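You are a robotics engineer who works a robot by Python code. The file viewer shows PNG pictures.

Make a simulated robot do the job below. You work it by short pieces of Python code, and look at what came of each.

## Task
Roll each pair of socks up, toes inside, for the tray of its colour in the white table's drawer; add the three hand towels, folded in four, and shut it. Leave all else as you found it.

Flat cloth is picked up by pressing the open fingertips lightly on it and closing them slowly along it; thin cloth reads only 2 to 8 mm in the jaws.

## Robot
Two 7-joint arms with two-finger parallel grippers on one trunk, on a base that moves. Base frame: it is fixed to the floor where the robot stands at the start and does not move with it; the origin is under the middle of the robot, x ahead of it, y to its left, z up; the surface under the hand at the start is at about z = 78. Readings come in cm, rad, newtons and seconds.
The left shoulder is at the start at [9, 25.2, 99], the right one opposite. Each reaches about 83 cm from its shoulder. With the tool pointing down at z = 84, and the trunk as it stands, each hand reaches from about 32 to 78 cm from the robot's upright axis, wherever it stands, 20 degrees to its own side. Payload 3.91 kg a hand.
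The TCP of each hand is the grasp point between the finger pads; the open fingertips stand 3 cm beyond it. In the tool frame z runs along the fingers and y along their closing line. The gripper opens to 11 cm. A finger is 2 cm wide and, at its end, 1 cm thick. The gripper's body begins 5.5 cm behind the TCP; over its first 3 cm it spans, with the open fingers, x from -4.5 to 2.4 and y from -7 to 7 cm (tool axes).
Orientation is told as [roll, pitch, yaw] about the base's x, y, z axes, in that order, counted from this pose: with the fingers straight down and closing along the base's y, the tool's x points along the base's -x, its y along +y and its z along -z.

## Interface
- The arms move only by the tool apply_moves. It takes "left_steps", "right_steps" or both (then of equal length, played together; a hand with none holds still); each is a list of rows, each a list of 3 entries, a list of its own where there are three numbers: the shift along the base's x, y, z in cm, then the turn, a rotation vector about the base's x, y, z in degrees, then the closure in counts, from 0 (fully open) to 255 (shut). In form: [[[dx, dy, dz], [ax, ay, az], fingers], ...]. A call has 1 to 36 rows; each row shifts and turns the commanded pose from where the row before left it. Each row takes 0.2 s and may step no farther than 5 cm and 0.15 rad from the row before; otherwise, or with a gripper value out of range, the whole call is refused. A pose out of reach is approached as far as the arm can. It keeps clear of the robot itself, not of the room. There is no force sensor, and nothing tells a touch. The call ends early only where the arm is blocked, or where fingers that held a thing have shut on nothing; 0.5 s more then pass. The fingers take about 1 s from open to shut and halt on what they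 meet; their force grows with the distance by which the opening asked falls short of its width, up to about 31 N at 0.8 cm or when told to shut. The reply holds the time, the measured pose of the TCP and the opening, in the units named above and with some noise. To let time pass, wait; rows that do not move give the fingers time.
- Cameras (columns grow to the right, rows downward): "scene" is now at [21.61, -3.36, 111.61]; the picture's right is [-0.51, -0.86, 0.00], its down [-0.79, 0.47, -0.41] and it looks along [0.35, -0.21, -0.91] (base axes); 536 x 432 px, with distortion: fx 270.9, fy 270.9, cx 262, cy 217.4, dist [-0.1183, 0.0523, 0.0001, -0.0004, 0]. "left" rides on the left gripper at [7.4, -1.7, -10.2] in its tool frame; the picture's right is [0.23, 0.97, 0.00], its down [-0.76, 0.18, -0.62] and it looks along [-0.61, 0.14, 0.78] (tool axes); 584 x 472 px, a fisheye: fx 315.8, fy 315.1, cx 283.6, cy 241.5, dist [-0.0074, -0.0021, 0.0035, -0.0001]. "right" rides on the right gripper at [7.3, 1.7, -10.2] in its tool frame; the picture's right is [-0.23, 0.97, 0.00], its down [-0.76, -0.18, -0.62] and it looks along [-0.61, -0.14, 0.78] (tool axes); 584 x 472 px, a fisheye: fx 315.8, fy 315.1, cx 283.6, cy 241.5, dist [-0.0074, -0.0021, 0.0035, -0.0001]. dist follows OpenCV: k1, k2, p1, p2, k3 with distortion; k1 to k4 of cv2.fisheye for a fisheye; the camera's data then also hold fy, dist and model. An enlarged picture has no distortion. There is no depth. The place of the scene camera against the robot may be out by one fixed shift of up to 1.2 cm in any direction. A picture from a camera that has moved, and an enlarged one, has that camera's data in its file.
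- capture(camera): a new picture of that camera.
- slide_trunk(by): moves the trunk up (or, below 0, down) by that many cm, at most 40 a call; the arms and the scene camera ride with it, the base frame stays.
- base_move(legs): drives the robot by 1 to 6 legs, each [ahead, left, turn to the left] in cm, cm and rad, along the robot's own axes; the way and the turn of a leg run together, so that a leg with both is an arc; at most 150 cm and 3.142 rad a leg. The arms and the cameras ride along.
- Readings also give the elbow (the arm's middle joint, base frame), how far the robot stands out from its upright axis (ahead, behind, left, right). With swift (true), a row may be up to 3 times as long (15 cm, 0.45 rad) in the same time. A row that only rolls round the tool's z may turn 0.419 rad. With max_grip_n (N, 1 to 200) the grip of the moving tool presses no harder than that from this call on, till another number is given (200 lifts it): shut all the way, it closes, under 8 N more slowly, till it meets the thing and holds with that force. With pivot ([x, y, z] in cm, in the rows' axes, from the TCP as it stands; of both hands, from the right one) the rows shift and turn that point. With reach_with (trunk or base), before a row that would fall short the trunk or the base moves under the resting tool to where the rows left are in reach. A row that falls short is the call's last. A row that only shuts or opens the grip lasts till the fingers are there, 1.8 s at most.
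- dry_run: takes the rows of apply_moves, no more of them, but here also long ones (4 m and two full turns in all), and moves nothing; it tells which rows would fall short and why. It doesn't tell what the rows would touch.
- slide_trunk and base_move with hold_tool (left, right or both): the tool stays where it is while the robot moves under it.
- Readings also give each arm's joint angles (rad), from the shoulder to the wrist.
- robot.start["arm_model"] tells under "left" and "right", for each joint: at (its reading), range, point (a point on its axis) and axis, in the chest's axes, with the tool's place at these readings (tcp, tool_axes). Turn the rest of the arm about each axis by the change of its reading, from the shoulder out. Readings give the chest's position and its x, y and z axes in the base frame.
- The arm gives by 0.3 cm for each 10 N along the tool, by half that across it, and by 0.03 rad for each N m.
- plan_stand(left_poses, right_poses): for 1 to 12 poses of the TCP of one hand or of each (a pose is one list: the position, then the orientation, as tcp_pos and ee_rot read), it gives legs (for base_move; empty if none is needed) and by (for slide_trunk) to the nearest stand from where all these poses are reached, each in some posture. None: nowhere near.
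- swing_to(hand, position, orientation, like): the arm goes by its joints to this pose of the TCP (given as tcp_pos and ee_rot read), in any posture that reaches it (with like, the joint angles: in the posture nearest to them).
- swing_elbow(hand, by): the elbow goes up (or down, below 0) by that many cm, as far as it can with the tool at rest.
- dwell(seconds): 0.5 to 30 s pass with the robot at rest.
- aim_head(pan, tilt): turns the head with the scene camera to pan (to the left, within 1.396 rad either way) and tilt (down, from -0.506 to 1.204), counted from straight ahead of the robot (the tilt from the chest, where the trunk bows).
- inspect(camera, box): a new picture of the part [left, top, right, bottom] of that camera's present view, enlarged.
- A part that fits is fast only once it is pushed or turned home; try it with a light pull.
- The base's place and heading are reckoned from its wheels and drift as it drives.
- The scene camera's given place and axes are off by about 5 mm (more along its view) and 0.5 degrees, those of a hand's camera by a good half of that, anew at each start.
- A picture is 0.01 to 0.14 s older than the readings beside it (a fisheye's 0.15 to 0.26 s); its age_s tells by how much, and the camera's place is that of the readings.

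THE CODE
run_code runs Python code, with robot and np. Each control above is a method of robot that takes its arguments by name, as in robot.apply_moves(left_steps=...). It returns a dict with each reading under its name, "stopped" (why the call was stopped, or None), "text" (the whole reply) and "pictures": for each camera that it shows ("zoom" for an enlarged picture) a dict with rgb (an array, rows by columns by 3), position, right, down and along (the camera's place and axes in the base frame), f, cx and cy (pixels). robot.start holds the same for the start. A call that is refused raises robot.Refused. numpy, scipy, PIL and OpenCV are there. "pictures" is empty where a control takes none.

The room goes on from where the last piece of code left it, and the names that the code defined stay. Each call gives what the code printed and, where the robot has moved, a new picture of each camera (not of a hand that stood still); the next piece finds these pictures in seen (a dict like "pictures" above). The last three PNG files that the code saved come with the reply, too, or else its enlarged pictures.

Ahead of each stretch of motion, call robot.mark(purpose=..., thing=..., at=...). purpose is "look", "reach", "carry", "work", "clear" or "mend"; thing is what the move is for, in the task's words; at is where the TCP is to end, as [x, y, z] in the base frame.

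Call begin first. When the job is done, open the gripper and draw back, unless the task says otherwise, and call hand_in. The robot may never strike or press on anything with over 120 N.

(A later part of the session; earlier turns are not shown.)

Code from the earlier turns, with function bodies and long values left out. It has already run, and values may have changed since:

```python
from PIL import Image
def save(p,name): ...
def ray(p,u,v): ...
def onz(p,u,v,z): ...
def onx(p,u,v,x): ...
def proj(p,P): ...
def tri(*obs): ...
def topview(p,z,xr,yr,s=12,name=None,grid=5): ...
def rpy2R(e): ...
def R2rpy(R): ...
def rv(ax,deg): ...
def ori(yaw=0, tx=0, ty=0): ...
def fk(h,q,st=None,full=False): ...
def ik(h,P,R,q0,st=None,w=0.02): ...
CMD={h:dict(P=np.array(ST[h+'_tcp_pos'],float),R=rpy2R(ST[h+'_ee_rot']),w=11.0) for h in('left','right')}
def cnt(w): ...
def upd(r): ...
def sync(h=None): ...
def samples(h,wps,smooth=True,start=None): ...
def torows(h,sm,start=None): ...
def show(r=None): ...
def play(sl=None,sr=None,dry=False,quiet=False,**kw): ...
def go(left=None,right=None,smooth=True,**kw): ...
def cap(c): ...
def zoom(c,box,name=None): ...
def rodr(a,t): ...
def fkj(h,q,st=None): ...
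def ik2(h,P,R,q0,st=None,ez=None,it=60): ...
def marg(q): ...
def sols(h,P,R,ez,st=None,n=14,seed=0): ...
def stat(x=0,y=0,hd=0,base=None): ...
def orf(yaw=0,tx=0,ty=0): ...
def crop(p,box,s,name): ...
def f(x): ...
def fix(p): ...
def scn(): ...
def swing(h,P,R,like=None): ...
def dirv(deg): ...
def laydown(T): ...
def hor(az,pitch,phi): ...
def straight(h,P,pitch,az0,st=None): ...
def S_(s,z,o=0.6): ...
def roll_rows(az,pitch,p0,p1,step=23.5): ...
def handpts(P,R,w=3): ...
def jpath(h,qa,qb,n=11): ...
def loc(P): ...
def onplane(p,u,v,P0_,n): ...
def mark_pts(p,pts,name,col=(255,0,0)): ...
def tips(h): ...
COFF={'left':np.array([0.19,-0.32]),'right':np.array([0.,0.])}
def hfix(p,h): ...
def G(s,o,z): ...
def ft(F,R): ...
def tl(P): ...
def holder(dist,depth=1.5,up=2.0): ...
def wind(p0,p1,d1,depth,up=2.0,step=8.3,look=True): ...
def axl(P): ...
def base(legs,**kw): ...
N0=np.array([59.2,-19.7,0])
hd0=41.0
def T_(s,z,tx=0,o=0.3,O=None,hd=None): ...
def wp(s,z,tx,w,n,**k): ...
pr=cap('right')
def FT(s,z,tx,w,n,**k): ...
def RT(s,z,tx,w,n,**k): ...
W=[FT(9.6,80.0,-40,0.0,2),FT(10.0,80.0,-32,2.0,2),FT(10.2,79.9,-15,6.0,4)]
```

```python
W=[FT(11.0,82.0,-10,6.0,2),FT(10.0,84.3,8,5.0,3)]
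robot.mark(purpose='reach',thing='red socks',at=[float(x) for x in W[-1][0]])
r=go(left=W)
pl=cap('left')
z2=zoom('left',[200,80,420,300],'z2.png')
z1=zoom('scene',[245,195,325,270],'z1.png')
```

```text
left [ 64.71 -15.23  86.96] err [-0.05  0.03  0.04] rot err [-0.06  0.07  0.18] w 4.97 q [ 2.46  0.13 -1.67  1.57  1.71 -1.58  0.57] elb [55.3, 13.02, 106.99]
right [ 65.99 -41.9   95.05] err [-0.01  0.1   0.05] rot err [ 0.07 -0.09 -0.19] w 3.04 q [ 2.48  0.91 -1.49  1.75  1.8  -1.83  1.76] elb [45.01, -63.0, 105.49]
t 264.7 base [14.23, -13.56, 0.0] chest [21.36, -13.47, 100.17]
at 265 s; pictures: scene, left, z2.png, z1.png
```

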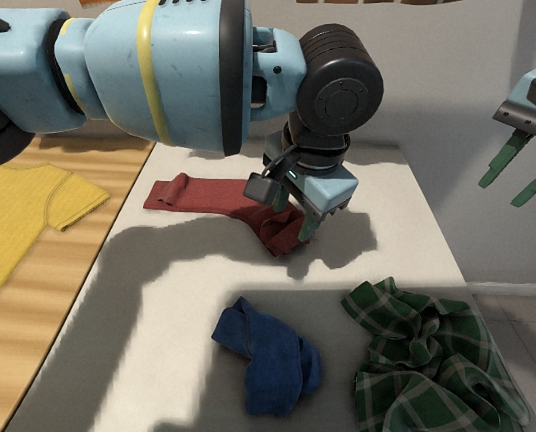

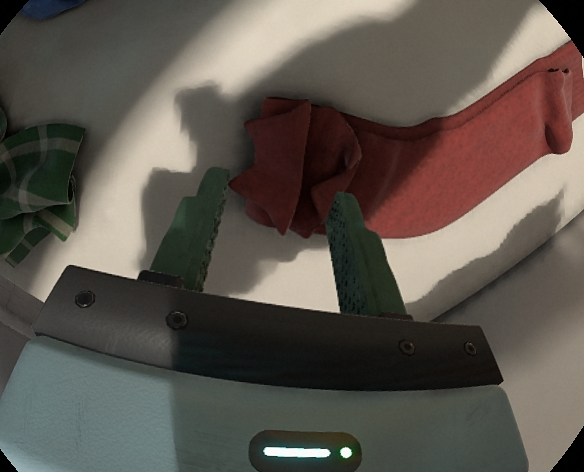

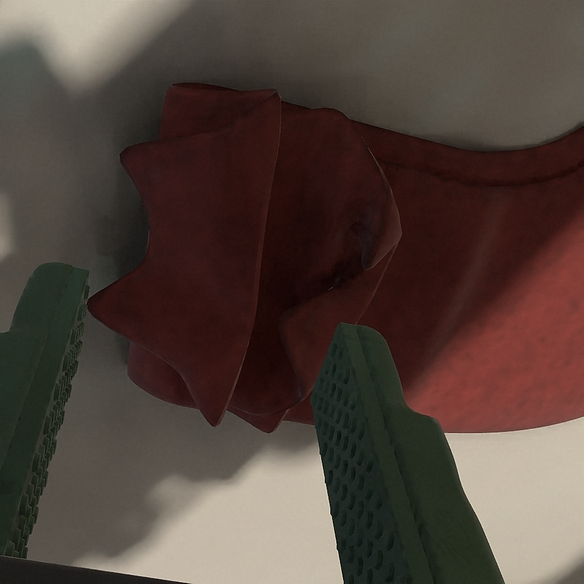

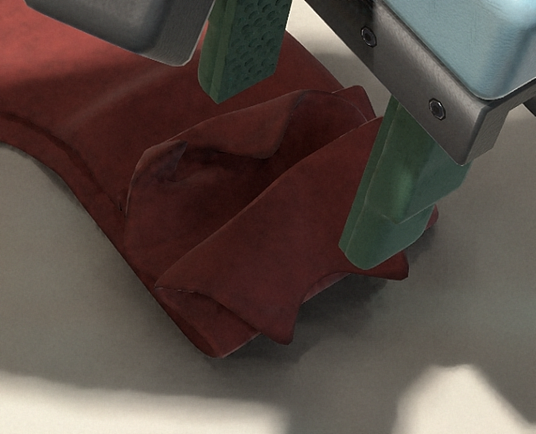

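```python
def so(P,O=None,hd=None):
    O=N0 if O is None else O;hd=hd0 if hd is None else hd
    d=np.array(P)-O; return np.round([d@dirv(hd),d@dirv(hd-90),P[2]],1)
z2f=hfix(z2,'left')
for nm,(u,v),z in [('nose far',(168,90),78.9),('nose near',(128,365),78.9),('notch',(148,245),79.8),('pt1',(120,155),79.8),('pt2',(88,303),79.8),('Afold far',(280,92),80),('Afold near',(218,425),80),('B front',(400,238),80.3),('B far',(340,112),79.5),('B near',(275,430),79.3)]:
    P=onz(z2f,u,v,z); print(nm,P.round(1),so(P))
plf=hfix(pl,'left')
topview(plf,79.0,(55,88),(-25,16),18,'tv.png')
print(COFF, N0)
```

```text
nose far [ 61.9 -13.   78.9] [ 6.5 -3.3 78.9]
nose near [ 67.1 -18.5  78.9] [ 6.7  4.3 78.9]
notch [ 64.2 -15.5  79.8] [ 6.5  0.1 79.8]
pt1 [ 62.1 -14.6  79.8] [ 5.5 -2.  79.8]
pt2 [ 64.4 -17.7  79.8] [ 5.3  1.9 79.8]
Afold far [ 63.1 -10.9  80. ] [ 8.7 -4.  80. ]
Afold near [ 69.9 -17.4  80. ] [ 9.6  5.3 80. ]
B front [ 67.8 -10.3  80.3] [12.7 -1.4 80.3]
B far [ 64.6 -10.   79.5] [10.4 -3.8 79.5]
B near [ 71.8 -16.4  79.3] [11.7  5.8 79.3]
{'left': array([ 0.19, -0.32]), 'right': array([0., 0.])} [ 59.2 -19.7   0. ]
at 265 s; pictures: tv.png
```

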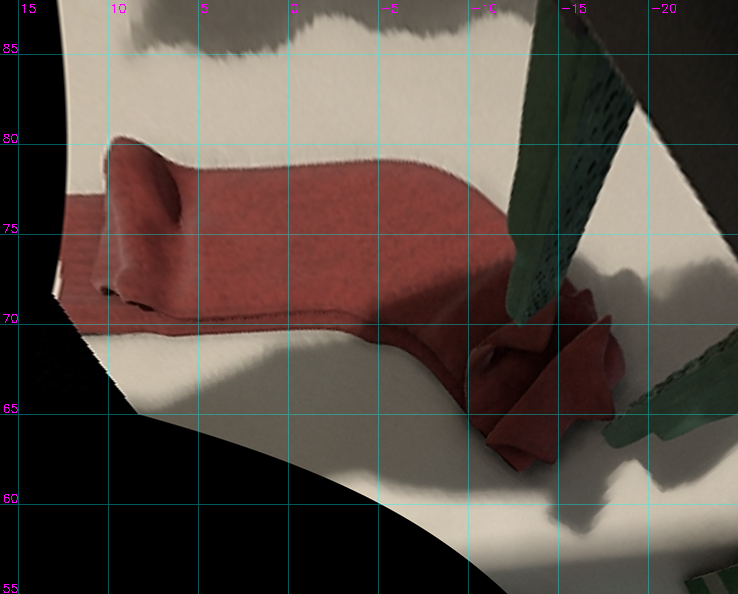

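```python
k=dict(o=0.4)
W=[FT(8.6,81.5,13,3.8,2,**k),FT(8.5,79.3,13,3.8,3,**k)]
robot.mark(purpose='reach',thing='red socks',at=[float(x) for x in W[-1][0]])
r=go(left=W)
W=[FT(8.5,79.25,14,2.4,2,**k),FT(8.5,79.25,16,1.2,2,**k)]
P,R,_,_=FT(8.5,79.3,16,1.2,2,**k)
W.append((P,R,0.0,2))
r=go(left=W)
z2=zoom('left',[180,80,400,300],'z2.png')
z1=zoom('scene',[245,195,325,270],'z1.png')
```

```text
left [ 63.8  -16.16  81.84] err [-0.17 -0.08  0.04] rot err [ 0.19 -0.22  0.18] w 3.74 q [ 2.41  0.07 -1.77  1.61  1.59 -1.53  0.68] elb [55.68, 11.0, 105.4]
right [ 65.98 -41.91  95.04] err [-0.02  0.09  0.04] rot err [ 0.11 -0.13 -0.19] w 3.04 q [ 2.48  0.91 -1.5   1.75  1.8  -1.82  1.76] elb [45.0, -62.99, 105.6]
t 266.2 base [14.23, -13.56, 0.0] chest [21.34, -13.48, 100.24]
left [ 64.64 -15.38  82.07] err [-0.18 -0.03  0.05] rot err [ 0.22 -0.25  0.18] w 0.4 q [ 2.43  0.07 -1.78  1.61  1.56 -1.54  0.68] elb [55.6, 11.0, 105.8]
right [ 65.98 -41.92  95.05] err [-0.02  0.08  0.05] rot err [ 0.11 -0.13 -0.19] w 3.04 q [ 2.48  0.91 -1.5   1.75  1.8  -1.82  1.76] elb [45.0, -62.99, 105.6]
t 267.8 base [14.23, -13.56, 0.0] chest [21.34, -13.49, 100.24]
at 268 s; pictures: scene, left, z2.png, z1.png
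```

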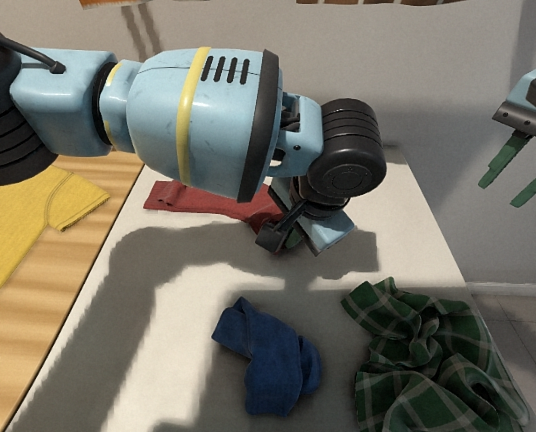

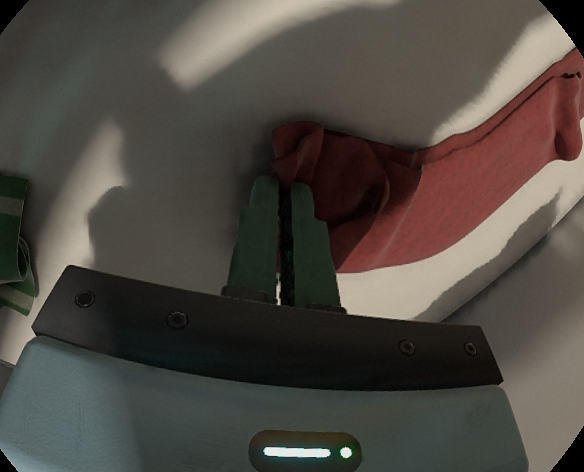

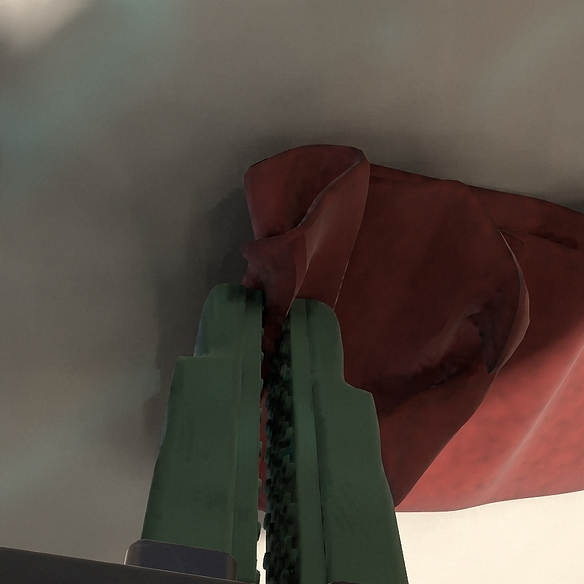

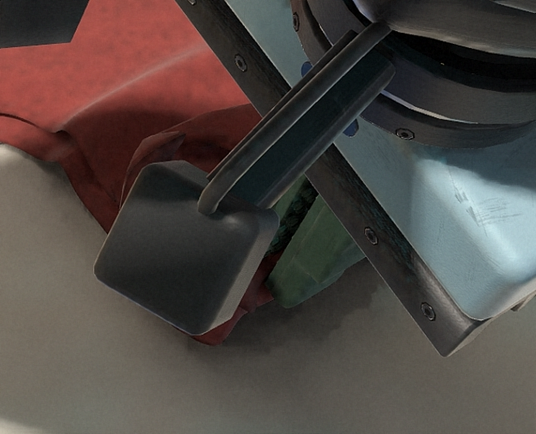

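```python
k=dict(o=0.4)
W=[wp(8.6,81.2,6,0,2,**k),wp(10.6,83.0,-10,0,2,**k),wp(13.0,83.2,-24,0,2,**k)]
robot.mark(purpose='work',thing='red socks',at=[float(x) for x in wp(16.3,80,-40,0,1,**k)[0]])
r=go(left=W)
z2=zoom('left',[180,80,400,300],'z2.png')
z1=zoom('scene',[235,185,325,270],'z1.png')
```

```text
left [ 70.07 -10.67  85.91] err [-0.12  0.   -0.03] rot err [-0.33 -0.05  0.01] w 0.34 q [ 2.25  0.27 -1.51  1.22  2.01 -1.6   0.12] elb [55.69, 17.7, 100.68]
right [ 65.99 -41.91  95.05] err [-0.01  0.09  0.05] rot err [ 0.11 -0.13 -0.19] w 3.04 q [ 2.48  0.91 -1.49  1.75  1.8  -1.82  1.76] elb [45.0, -62.99, 105.6]
t 269.9 base [14.23, -13.56, 0.0] chest [21.35, -13.48, 100.23]
at 270 s; pictures: scene, left, z2.png, z1.png
```

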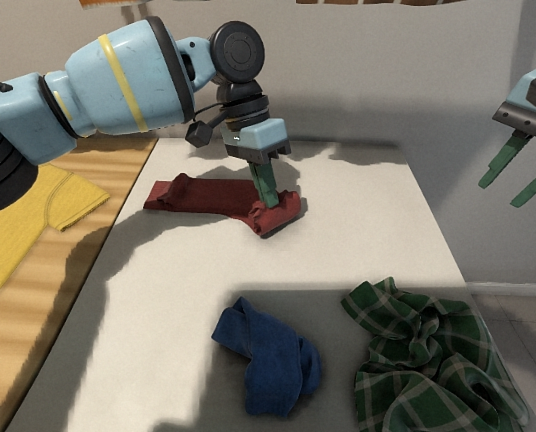

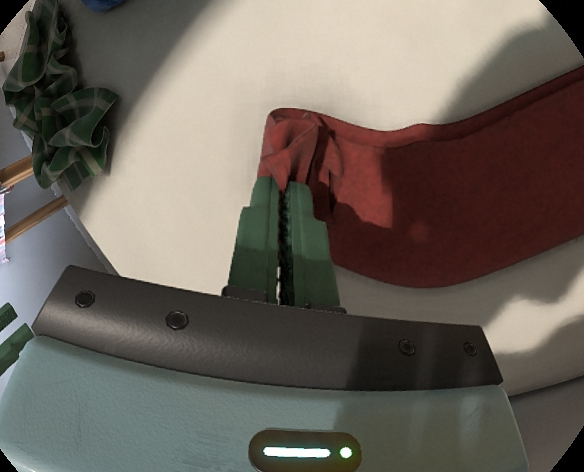

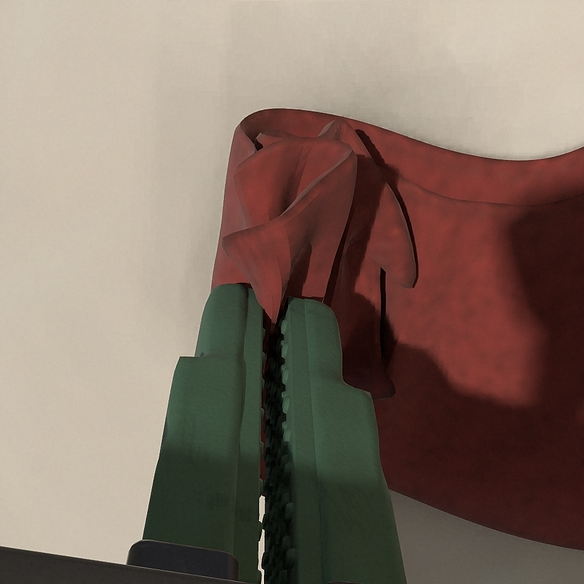

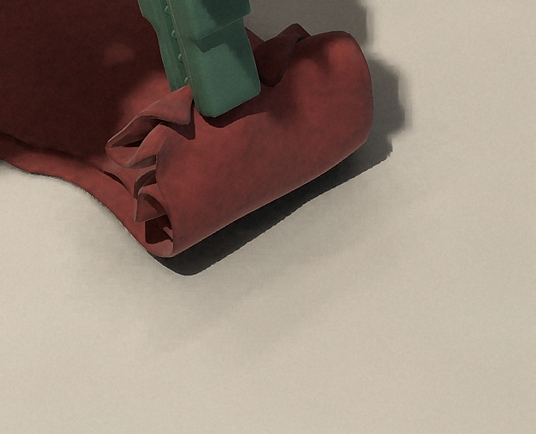

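```python
k=dict(o=0.4)
W=[wp(15.6,82.4,-35,0,2,**k),wp(17.2,80.6,-42,0,3,**k)]
r=go(left=W)
z2=zoom('left',[180,80,400,300],'z2.png')
z1=zoom('scene',[225,175,315,260],'z1.png')
```

```text
left [73.77 -7.47 82.88] err [-0.19 -0.07  0.05] rot err [ 0.18 -0.38  0.01] w 0.32 q [ 2.12  0.2  -1.44  0.79  2.14 -1.77 -0.19] elb [56.0, 15.3, 96.7]
right [ 65.97 -41.91  95.05] err [-0.03  0.09  0.05] rot err [ 0.11 -0.13 -0.19] w 3.04 q [ 2.48  0.91 -1.49  1.75  1.8  -1.82  1.76] elb [45.0, -62.99, 105.6]
t 271.4 base [14.23, -13.56, 0.0] chest [21.33, -13.48, 100.23]
at 272 s; pictures: scene, left, z2.png, z1.png
```

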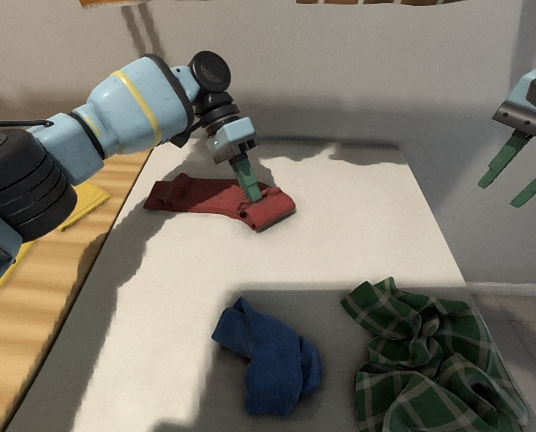

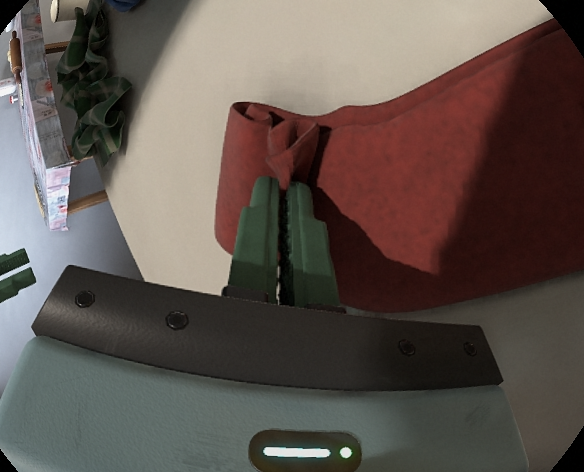

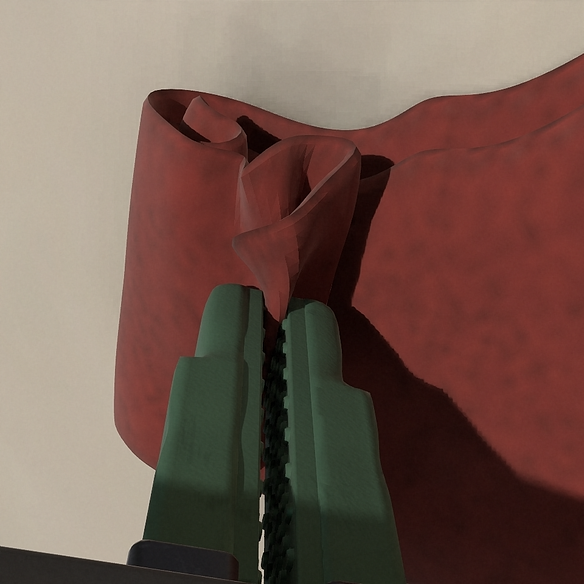

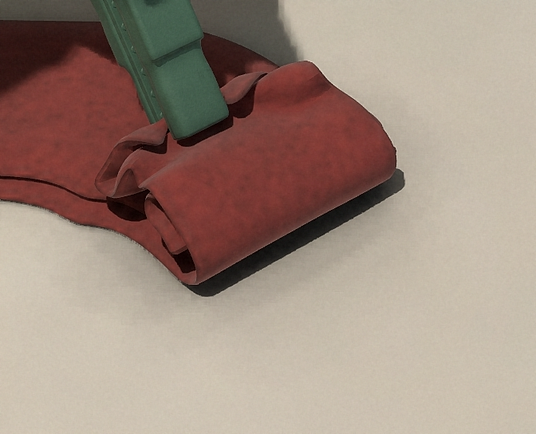

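```python
k=dict(o=0.4)
W=[RT(17.3,80.7,-28,1.5,2,**k),RT(17.8,80.4,-12,3.0,2,**k),RT(18.8,80.3,-3,3.8,2,**k),RT(18.6,82.5,3,3.8,2,**k),RT(14.5,84.8,10,4.2,3,**k)]
robot.mark(purpose='reach',thing='red socks',at=[float(x) for x in W[-1][0]])
r=go(left=W)
pl=hfix(cap('left'),'left')
z2=hfix(zoom('left',[180,80,400,300],'z2.png'),'left')
z1=zoom('scene',[225,175,315,260],'z1.png')
topview(pl,79.0,(58,88),(-22,16),18,'tv.png')
```

```text
left [71.5  -9.53 88.17] err [-0.07 -0.06  0.05] rot err [ 0.01 -0.1   0.01] w 4.14 q [ 2.47  0.21 -1.7   1.43  1.67 -1.59  0.34] elb [55.0, 15.81, 107.09]
right [ 65.98 -41.91  95.05] err [-0.02  0.09  0.05] rot err [ 0.11 -0.13 -0.19] w 3.04 q [ 2.49  0.91 -1.49  1.75  1.8  -1.83  1.76] elb [45.0, -63.0, 105.49]
t 274.3 base [14.23, -13.56, 0.0] chest [21.38, -13.49, 100.01]
at 274 s; pictures: scene, left, z2.png, z1.png, tv.png
```

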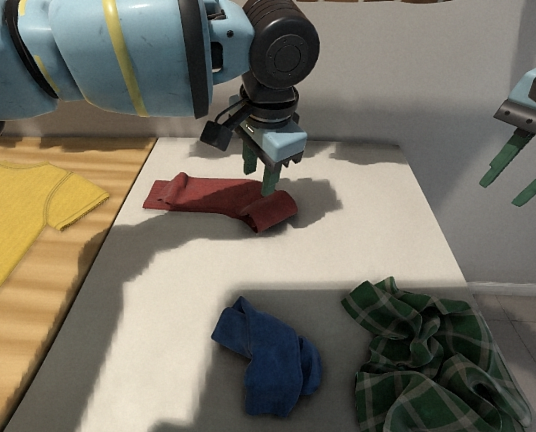

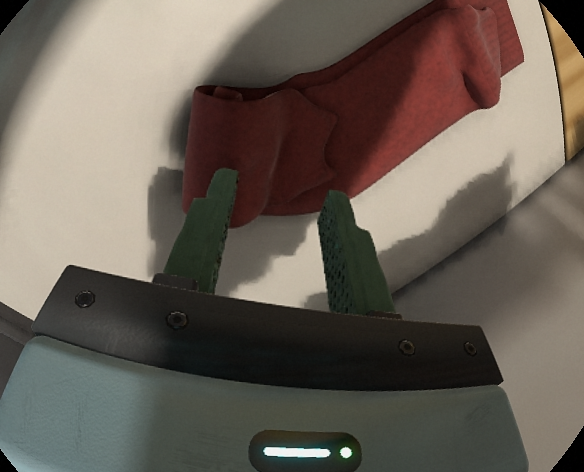

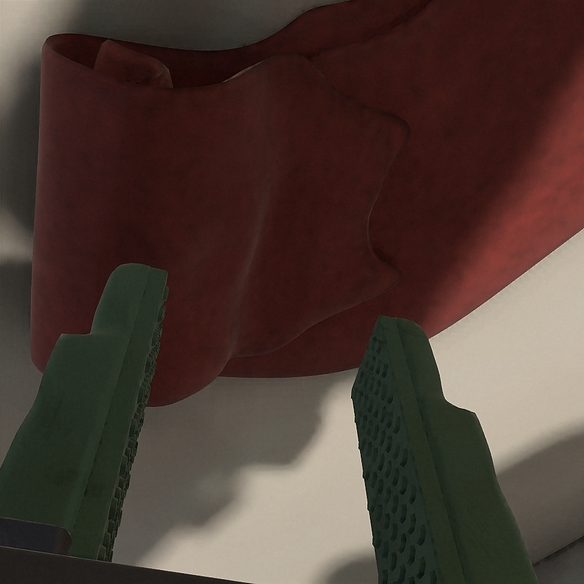

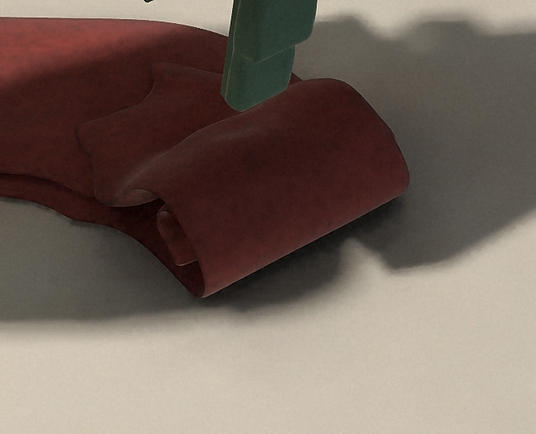

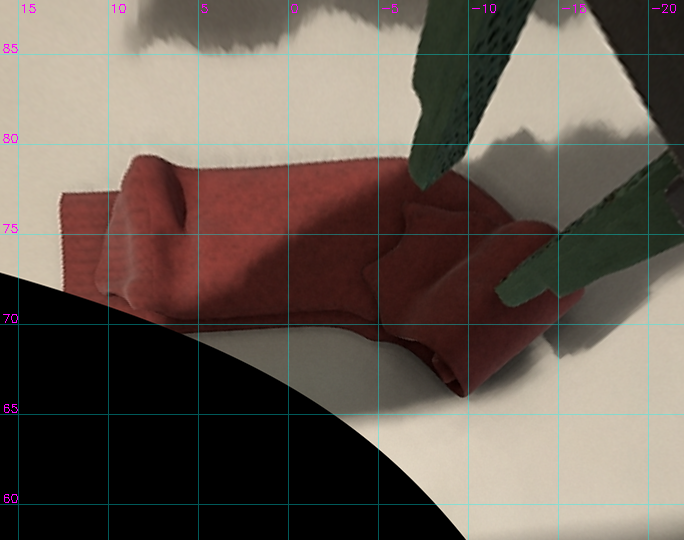

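```python
for nm,(u,v),z in [('nose far',(42,50),79.6),('nose near',(33,360),79.6),('inner nose',(97,65),79.5),('inner front',(170,78),79.8),('valley',(255,230),79.8),('notch',(370,228),79.0),('pt1',(408,130),79.0),('pt2',(400,280),79.0)]:
    P=onz(z2,u,v,z); print(nm,P.round(1),so(P))
```

```text
nose far [66.  -9.8 79.6] [11.6 -3.  79.6]
nose near [ 71.4 -16.   79.6] [11.6  5.2 79.6]
inner nose [67.  -9.1 79.5] [12.8 -2.9 79.5]
inner front [68.1 -8.  79.8] [14.4 -3.  79.8]
valley [72.3 -8.7 79.8] [17.1  0.3 79.8]
notch [74.8 -6.2 79. ] [20.6  0.  79. ]
pt1 [73.1 -4.  79. ] [20.7 -2.7 79. ]
pt2 [76.8 -6.4 79. ] [22.   1.5 79. ]
at 274 s; pictures: none, as the robot has not moved
```

```python
k=dict(o=1.0)
W=[FT(15.3,82.3,10,5.0,3,**k),FT(15.3,79.2,10,5.0,3,**k)]
robot.mark(purpose='reach',thing='red socks',at=[float(x) for x in W[-1][0]])
r=go(left=W)
W=[FT(15.3,79.1,12,3.0,3,**k),FT(15.3,79.05,14,1.4,3,**k)]
P,R,_,_=FT(15.3,79.1,14,1.4,2,**k)
W.append((P,R,0.0,2))
r=go(left=W)
z2=zoom('left',[180,80,400,300],'z2.png')
z1=zoom('scene',[225,175,315,260],'z1.png')
```

```text
left [ 69.02 -12.43  81.73] err [-0.13 -0.06  0.01] rot err [ 0.04 -0.23  0.13] w 5.0 q [ 2.38  0.16 -1.76  1.5   1.59 -1.51  0.48] elb [55.79, 14.11, 104.3]
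right [ 65.99 -41.92  95.02] err [-0.01  0.08  0.02] rot err [ 0.07 -0.09 -0.19] w 3.04 q [ 2.48  0.91 -1.5   1.75  1.8  -1.82  1.76] elb [45.01, -62.99, 105.59]
t 275.9 base [14.23, -13.56, 0.0] chest [21.33, -13.5, 100.31]
left [ 70.24 -11.37  81.93] err [-0.1  -0.03  0.09] rot err [0.16 0.17 0.01] w 0.95 q [ 2.39  0.15 -1.78  1.49  1.55 -1.52  0.46] elb [55.7, 14.0, 104.7]
right [ 65.98 -41.91  95.05] err [-0.02  0.09  0.05] rot err [ 0.11 -0.13 -0.19] w 3.04 q [ 2.48  0.91 -1.5   1.75  1.8  -1.82  1.76] elb [45.01, -62.99, 105.59]
t 278.1 base [14.23, -13.56, 0.0] chest [21.31, -13.5, 100.31]
at 278 s; pictures: scene, left, z2.png, z1.png
```

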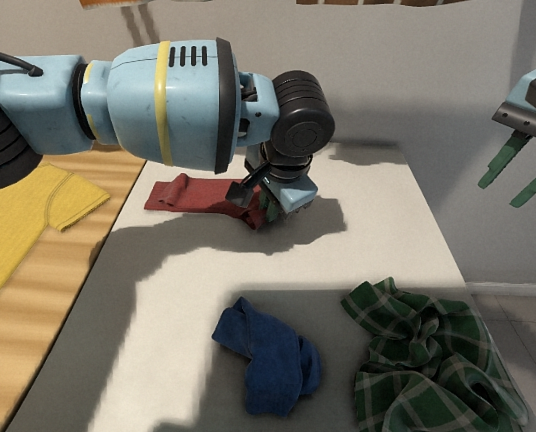

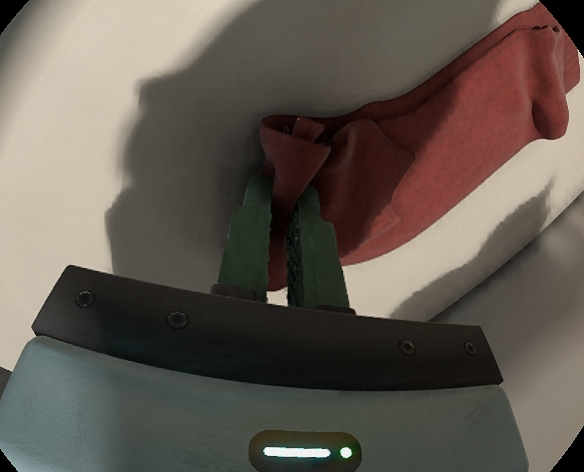

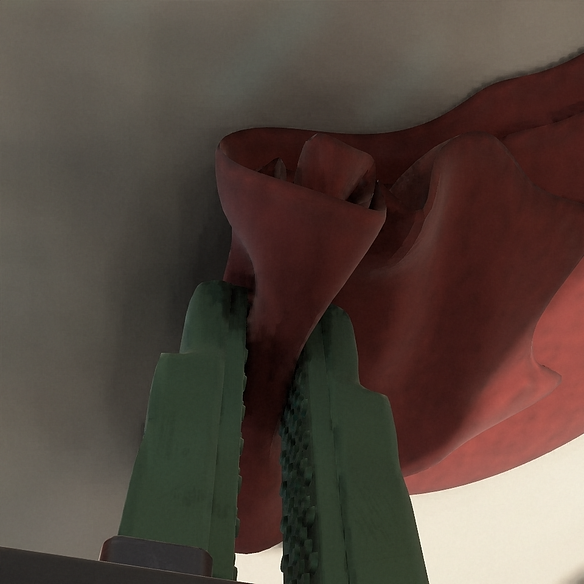

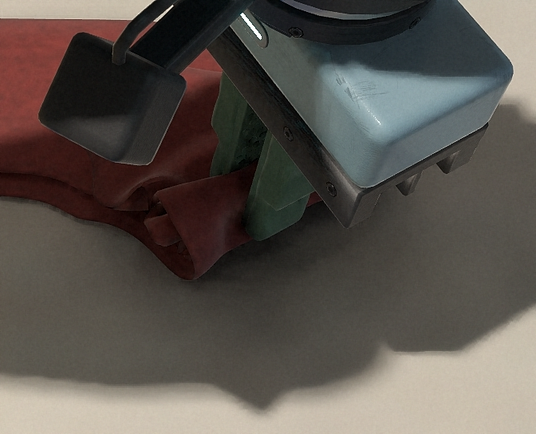

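```python
def tipw(x,y,z,hd,tx,w,n):
    R=ori(hd-90,tx,0); return (ft([x,y,z],R),R,w,n)
p0=N0+14.7*dirv(41)+1.0*dirv(-49); print(p0)
W=[tipw(p0[0]+0.2,p0[1]+0.2,81.3,43,4,0,2),tipw(72.3,-9.4,83.2,52,-8,0,2),tipw(73.7,-7.2,83.8,66,-20,0,3),tipw(74.5,-4.6,83.0,80,-34,0,3),tipw(74.6,-3.0,80.9,90,-45,0,3)]
r=go(left=W,dry=True)
```

```text
[ 70.95 -10.81   0.  ]
left rows 13 max step 1.54 max deg 7.5
every row is in reach
at 278 s; pictures: scene
```

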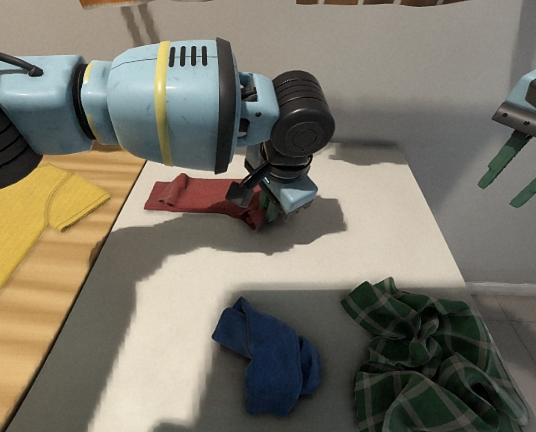

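```python
robot.mark(purpose='work',thing='red socks',at=[float(x) for x in W[-1][0]])
r=go(left=W)
z2=zoom('left',[170,60,420,310],'z2.png')
z1=zoom('scene',[200,165,290,250],'z1.png')
```

```text
left [74.41 -0.9  83.08] err [-0.19 -0.02  0.06] rot err [ 0.14 -0.11  0.17] w 0.94 q [ 2.05  0.71 -1.42  1.47  2.07 -1.1   0.61] elb [49.8, 31.2, 95.51]
right [ 65.97 -41.91  95.05] err [-0.03  0.09  0.05] rot err [ 0.11 -0.13 -0.19] w 3.04 q [ 2.48  0.91 -1.5   1.75  1.8  -1.82  1.76] elb [45.01, -62.99, 105.59]
t 281.1 base [14.23, -13.56, 0.0] chest [21.32, -13.49, 100.29]
at 282 s; pictures: scene, left, z2.png, z1.png
```

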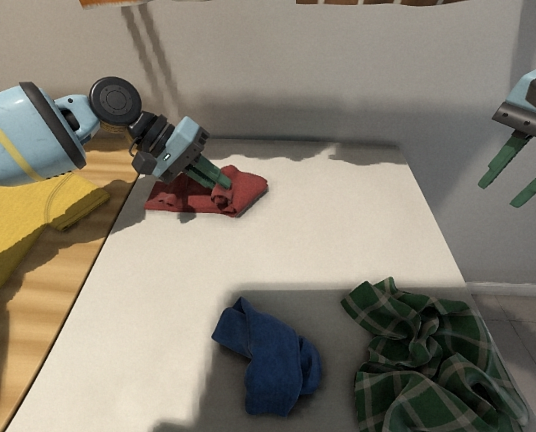

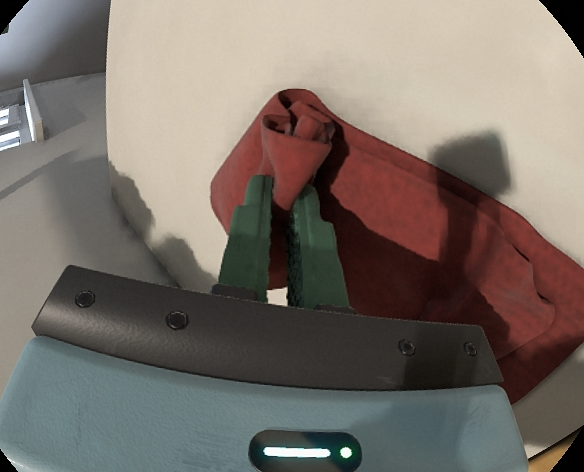

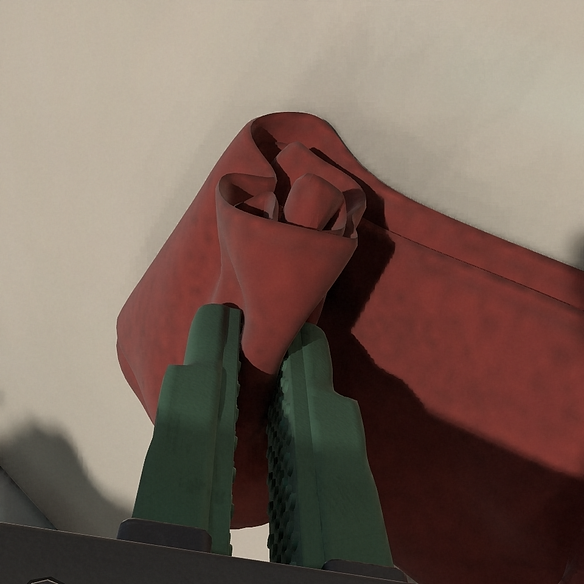

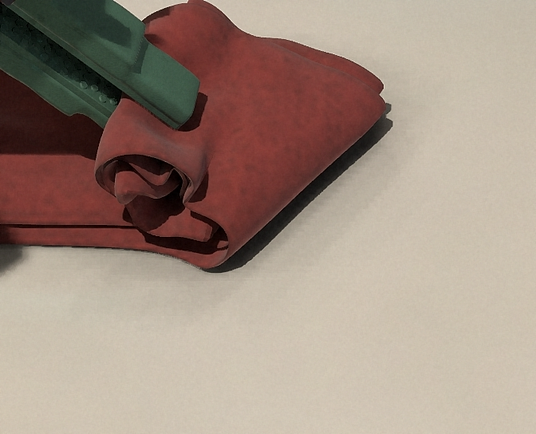

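```python
k=dict(o=0,O=np.array([74.6,0,0.]),hd=90)
W=[RT(-3.0,81.3,-30,2.4,2,**k),RT(-2.0,81.2,-15,4.0,2,**k),RT(-0.8,81.0,-5,5.0,2,**k),RT(-0.8,83.5,2,5.0,2,**k)]
k2=dict(o=0,O=np.array([74.6,-5,0.]),hd=76)
W.append(RT(-1.5,86,8,5.0,3,**k2))
robot.mark(purpose='reach',thing='red socks',at=[float(x) for x in W[-1][0]])
r=go(left=W)
pl=hfix(cap('left'),'left')
z2=hfix(zoom('left',[170,50,420,300],'z2.png'),'left')
z1=zoom('scene',[195,160,285,245],'z1.png')
topview(pl,79.5,(62,86),(-16,16),22,'tv.png')
```

```text
left [74.59 -4.49 89.39] err [-0.15 -0.03  0.07] rot err [ 0.3  -0.07  0.08] w 5.02 q [ 2.47  0.25 -1.71  1.26  1.73 -1.68  0.75] elb [54.9, 17.01, 107.12]
right [ 65.98 -41.91  95.05] err [-0.02  0.09  0.05] rot err [ 0.11 -0.13 -0.19] w 3.04 q [ 2.48  0.91 -1.49  1.75  1.8  -1.83  1.76] elb [45.01, -62.99, 105.59]
t 284.5 base [14.23, -13.56, 0.0] chest [21.32, -13.48, 100.19]
at 285 s; pictures: scene, left, z2.png, z1.png, tv.png
```

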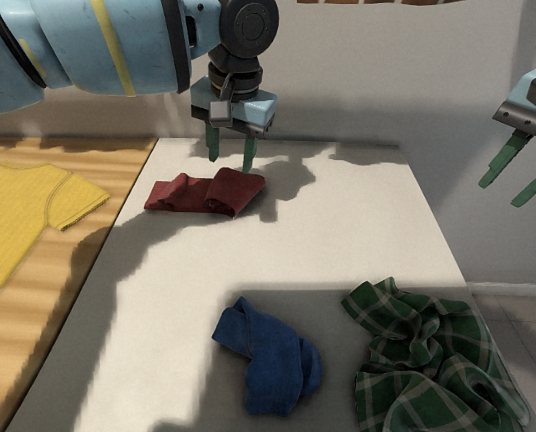

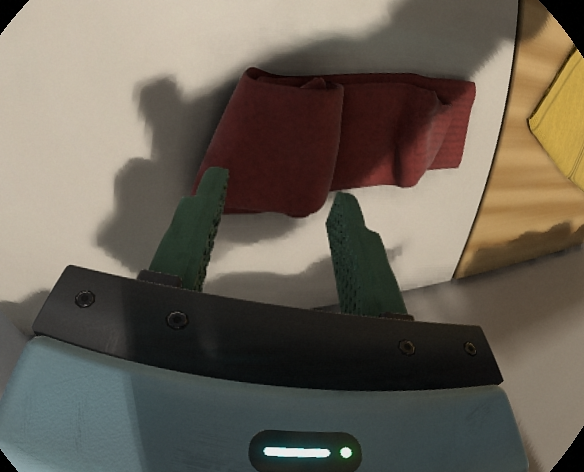

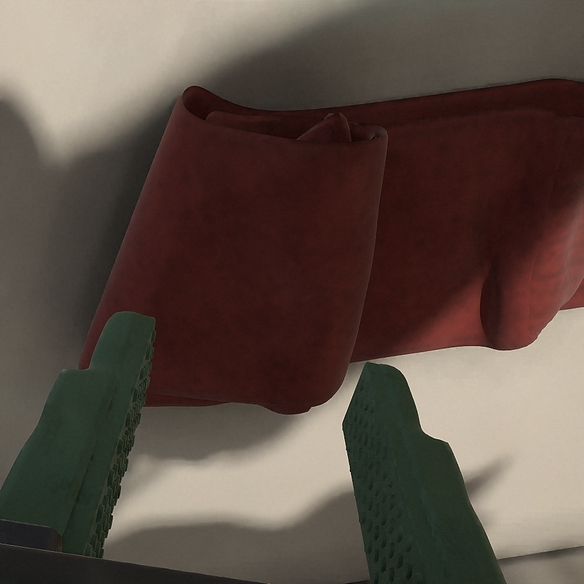

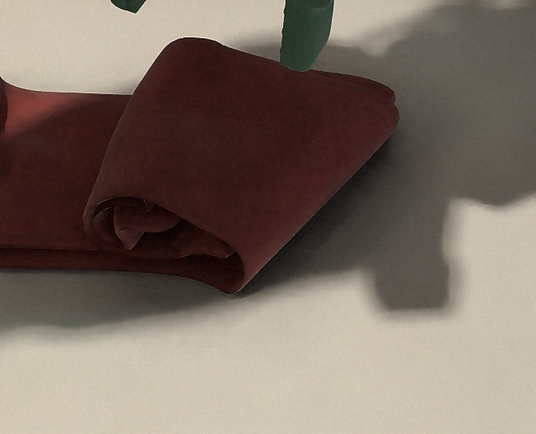

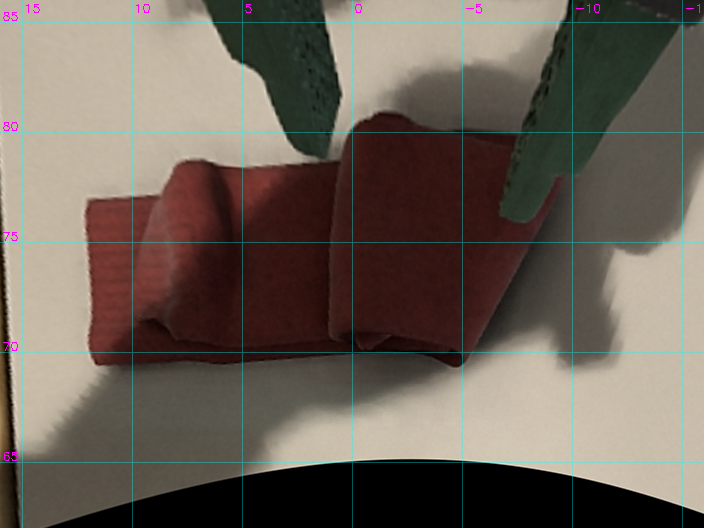

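```python
k=dict(o=0,O=np.array([74.9,0,0.]),hd=88)
W=[FT(-4.0,83.0,7,5.4,3,**k),FT(-4.0,79.1,7,5.4,3,**k)]
robot.mark(purpose='reach',thing='red socks',at=[float(x) for x in W[-1][0]])
r=go(left=W,quiet=True)
W=[FT(-4.0,79.0,9,3.2,3,**k),FT(-4.0,78.95,12,1.3,3,**k)]
P,R,_,_=FT(-4.0,79.0,12,1.3,2,**k)
W.append((P,R,0.0,2))
r=go(left=W)
z2=zoom('left',[170,60,420,310],'z2.png')
z1=zoom('scene',[195,160,285,245],'z1.png')
```

```text
left [74.68 -5.28 82.09] err [-0.04 -0.02  0.29] rot err [-0.03  0.    0.22] w 0.86 q [ 2.37  0.18 -1.79  1.23  1.67 -1.62  0.98] elb [55.8, 14.99, 103.81]
right [ 65.94 -41.92  95.06] err [-0.06  0.08  0.06] rot err [ 0.11 -0.13 -0.19] w 3.04 q [ 2.48  0.91 -1.49  1.75  1.8  -1.83  1.76] elb [45.0, -63.02, 105.48]
t 288.4 base [14.23, -13.56, 0.0] chest [21.3, -13.51, 100.13]
at 289 s; pictures: scene, left, z2.png, z1.png
```

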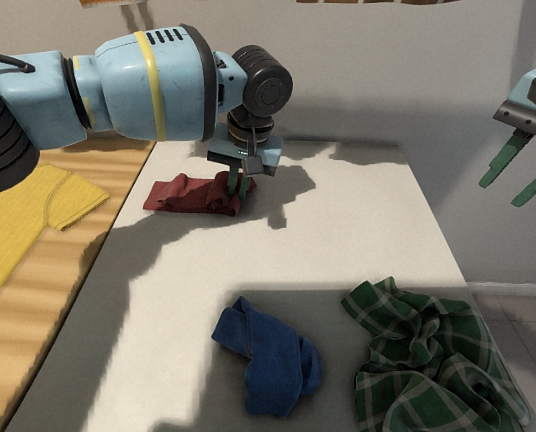

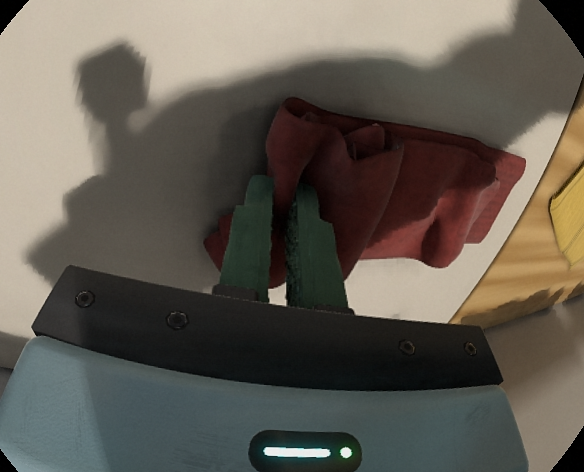

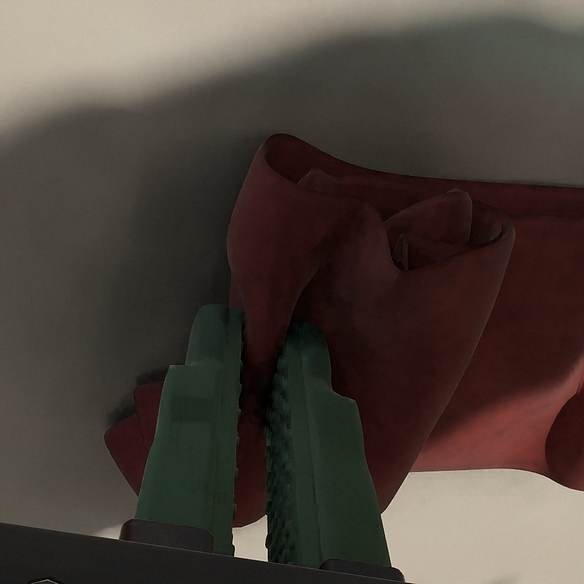

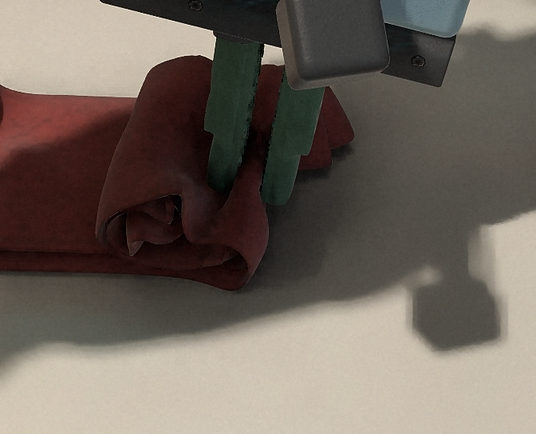

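```python
sp=robot.start['pictures']
print(sp.keys())
save(sp['scene'],'s0.png'); save(sp['left'],'l0.png')
import glob,os
print([(f,os.path.getsize(f)) for f in glob.glob('*.png')])
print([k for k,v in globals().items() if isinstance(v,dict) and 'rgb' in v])
W=[tipw(74.8,-3.0,82.2,88,0,0,3),tipw(74.8,0.5,84.0,89,-15,0,3),tipw(74.7,4.8,83.7,90,-30,0,3),tipw(74.6,7.8,81.2,90,-42,0,3)]
r=go(left=W,dry=True)
```

```text
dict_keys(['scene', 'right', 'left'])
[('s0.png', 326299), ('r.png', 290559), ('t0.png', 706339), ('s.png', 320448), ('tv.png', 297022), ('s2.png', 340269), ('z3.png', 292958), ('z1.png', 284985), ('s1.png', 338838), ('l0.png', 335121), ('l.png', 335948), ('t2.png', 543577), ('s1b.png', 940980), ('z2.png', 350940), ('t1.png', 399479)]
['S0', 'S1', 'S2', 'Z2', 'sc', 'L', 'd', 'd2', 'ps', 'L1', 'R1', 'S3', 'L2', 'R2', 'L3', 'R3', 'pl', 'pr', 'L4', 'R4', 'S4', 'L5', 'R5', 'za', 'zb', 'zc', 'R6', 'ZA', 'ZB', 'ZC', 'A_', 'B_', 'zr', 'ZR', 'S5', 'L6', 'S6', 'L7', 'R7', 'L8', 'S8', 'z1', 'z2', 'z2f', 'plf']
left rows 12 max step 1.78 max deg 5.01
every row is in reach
at 289 s; pictures: scene, s0.png, l0.png
```

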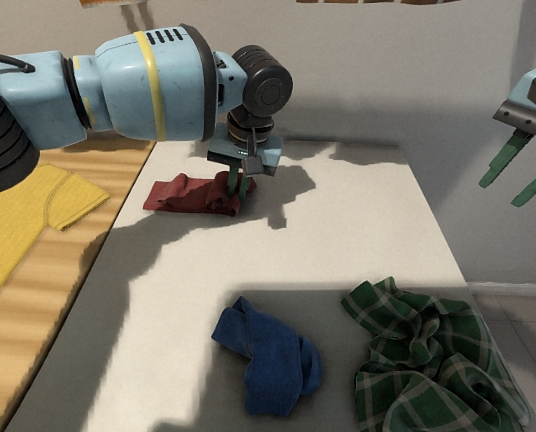

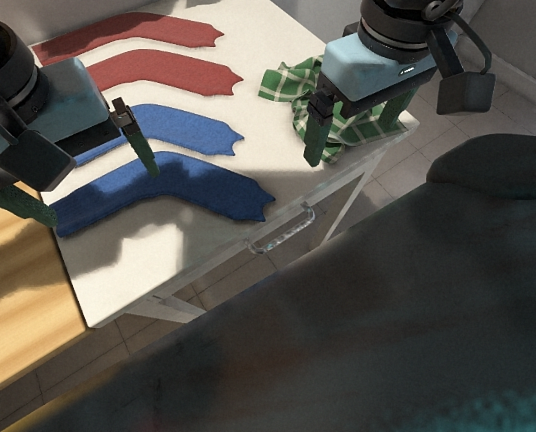

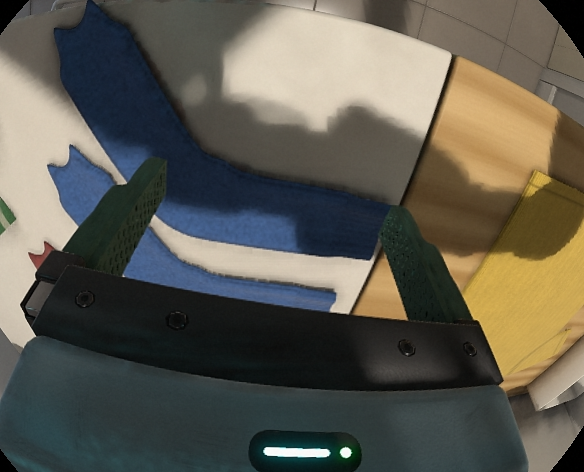

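```python
ims=[np.asarray(globals()[n]['rgb']).astype(np.uint8) for n in ['S0','S1','S2','S3']]
print([i.shape for i in ims]); 
Image.fromarray(np.vstack([np.hstack(ims[:2]),np.hstack(ims[2:])])).save('t0.png')
for n in ['S0','S1','S2','S3']: print(n,globals()[n]['position'],globals()[n]['along'])
```

```text
[(432, 536, 3), (432, 536, 3), (432, 536, 3), (432, 536, 3)]
S0 [ 26.41  -0.01 117.36] [ 0.88 -0.   -0.48]
S1 [ 23.45   7.73 118.94] [ 0.65  0.67 -0.34]
S2 [ 24.19  -6.93 118.93] [ 0.72 -0.6  -0.34]
S3 [ 24.73 -12.61 113.87] [ 0.66  0.07 -0.75]
at 289 s; pictures: t0.png
```

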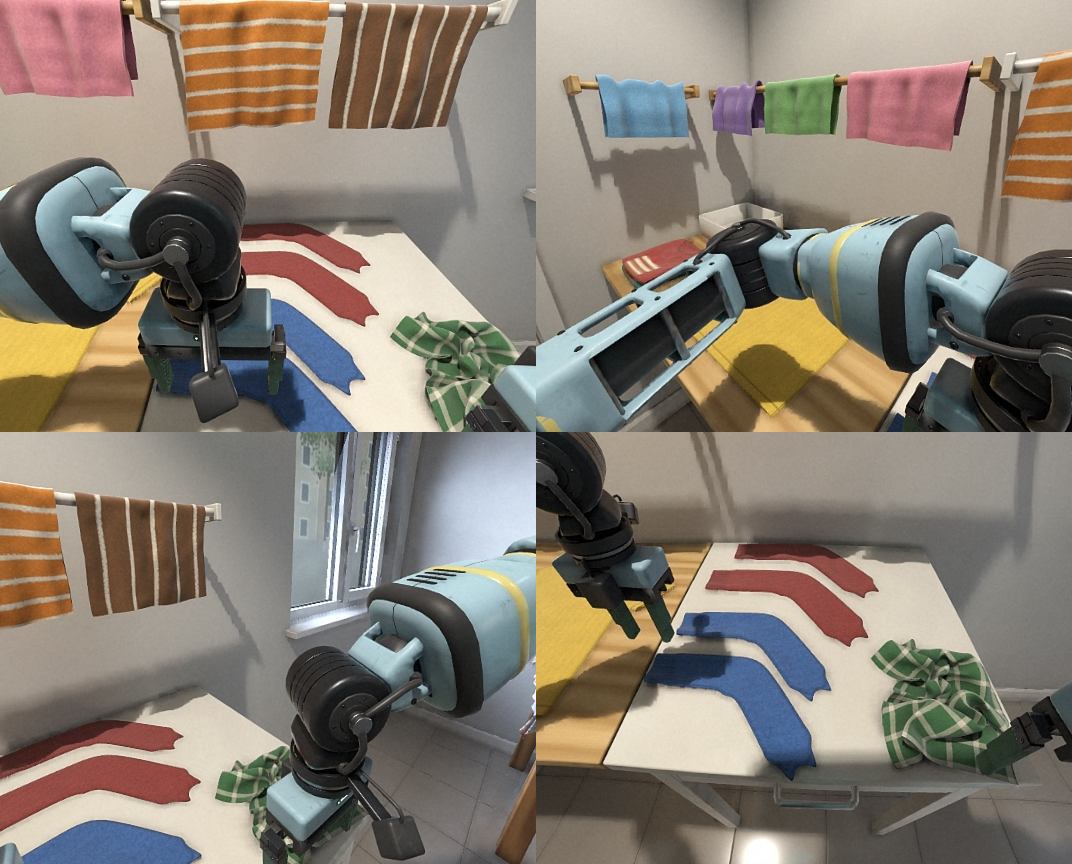

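```python
robot.mark(purpose='work',thing='red socks',at=[float(x) for x in W[-1][0]])
r=go(left=W)
z2=zoom('left',[150,50,420,320],'z2.png')
z1=zoom('scene',[130,150,240,250],'z1.png')
```

```text
left [74.5   9.78 83.56] err [-0.1  -0.03  0.13] rot err [ 0.12 -0.29  0.  ] w 0.79 q [ 2.08  0.87 -1.42  1.41  2.14 -1.26  0.43] elb [46.42, 35.3, 96.7]
right [ 65.96 -41.93  95.05] err [-0.04  0.07  0.05] rot err [ 0.11 -0.13 -0.19] w 3.04 q [ 2.48  0.91 -1.49  1.75  1.8  -1.82  1.76] elb [45.01, -63.02, 105.61]
t 291.5 base [14.23, -13.56, 0.0] chest [21.32, -13.51, 100.23]
at 292 s; pictures: scene, left, z2.png, z1.png
```

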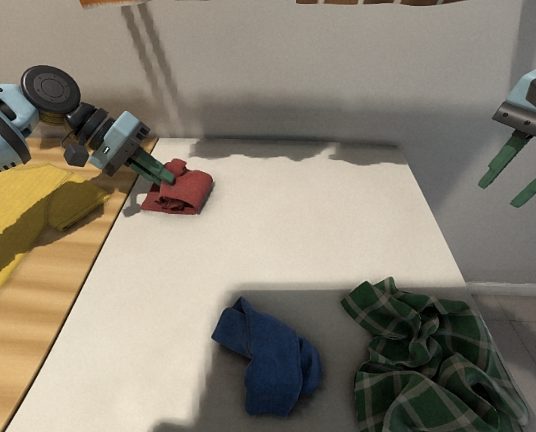

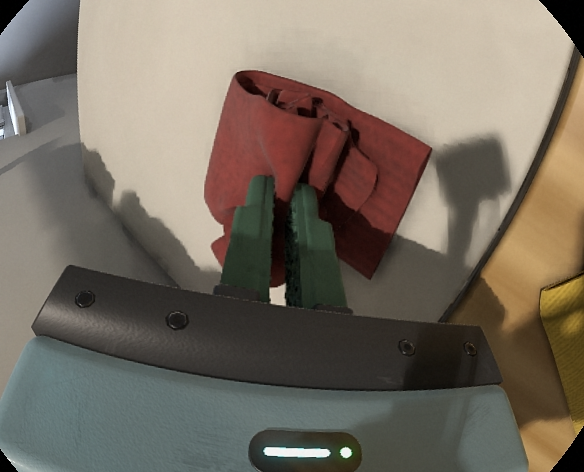

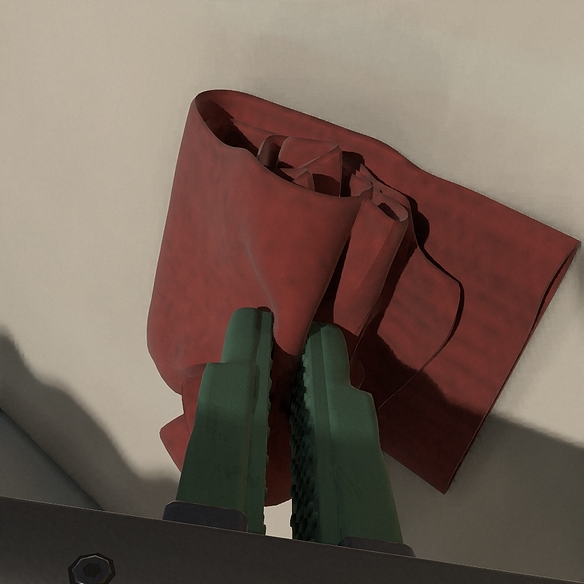

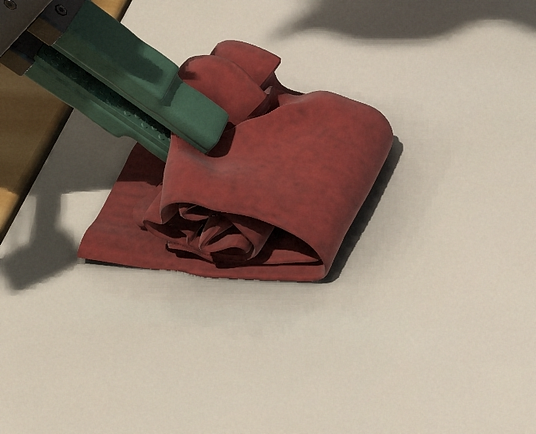

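```python
k=dict(o=0,O=np.array([74.6,0,0.]),hd=90)
W=[RT(7.8,81.6,-28,2.2,2,**k),RT(8.6,81.5,-14,3.8,2,**k),RT(9.6,81.3,-5,5.0,2,**k),RT(9.4,84.2,2,5.0,2,**k),RT(4.0,86.5,6,5.5,3,**k)]
robot.mark(purpose='reach',thing='red socks',at=[float(x) for x in W[-1][0]])
r=go(left=W)
pl=hfix(cap('left'),'left')
z2=hfix(zoom('left',[170,50,420,300],'z2.png'),'left')
z1=zoom('scene',[130,150,230,240],'z1.png')
topview(pl,80,(62,86),(-4,20),22,'tv.png')
```

```text
left [74.49  6.42 89.86] err [-0.11 -0.    0.09] rot err [0.07 0.23 0.17] w 5.51 q [ 2.46  0.52 -1.68  1.39  1.72 -1.71  0.85] elb [52.4, 25.71, 106.29]
right [ 65.99 -41.92  95.05] err [-0.01  0.08  0.05] rot err [ 0.11 -0.13 -0.19] w 3.04 q [ 2.49  0.91 -1.49  1.75  1.8  -1.83  1.76] elb [45.0, -62.99, 105.5]
t 294.9 base [14.23, -13.56, 0.0] chest [21.37, -13.5, 100.11]
at 296 s; pictures: scene, left, z2.png, z1.png, tv.png
```

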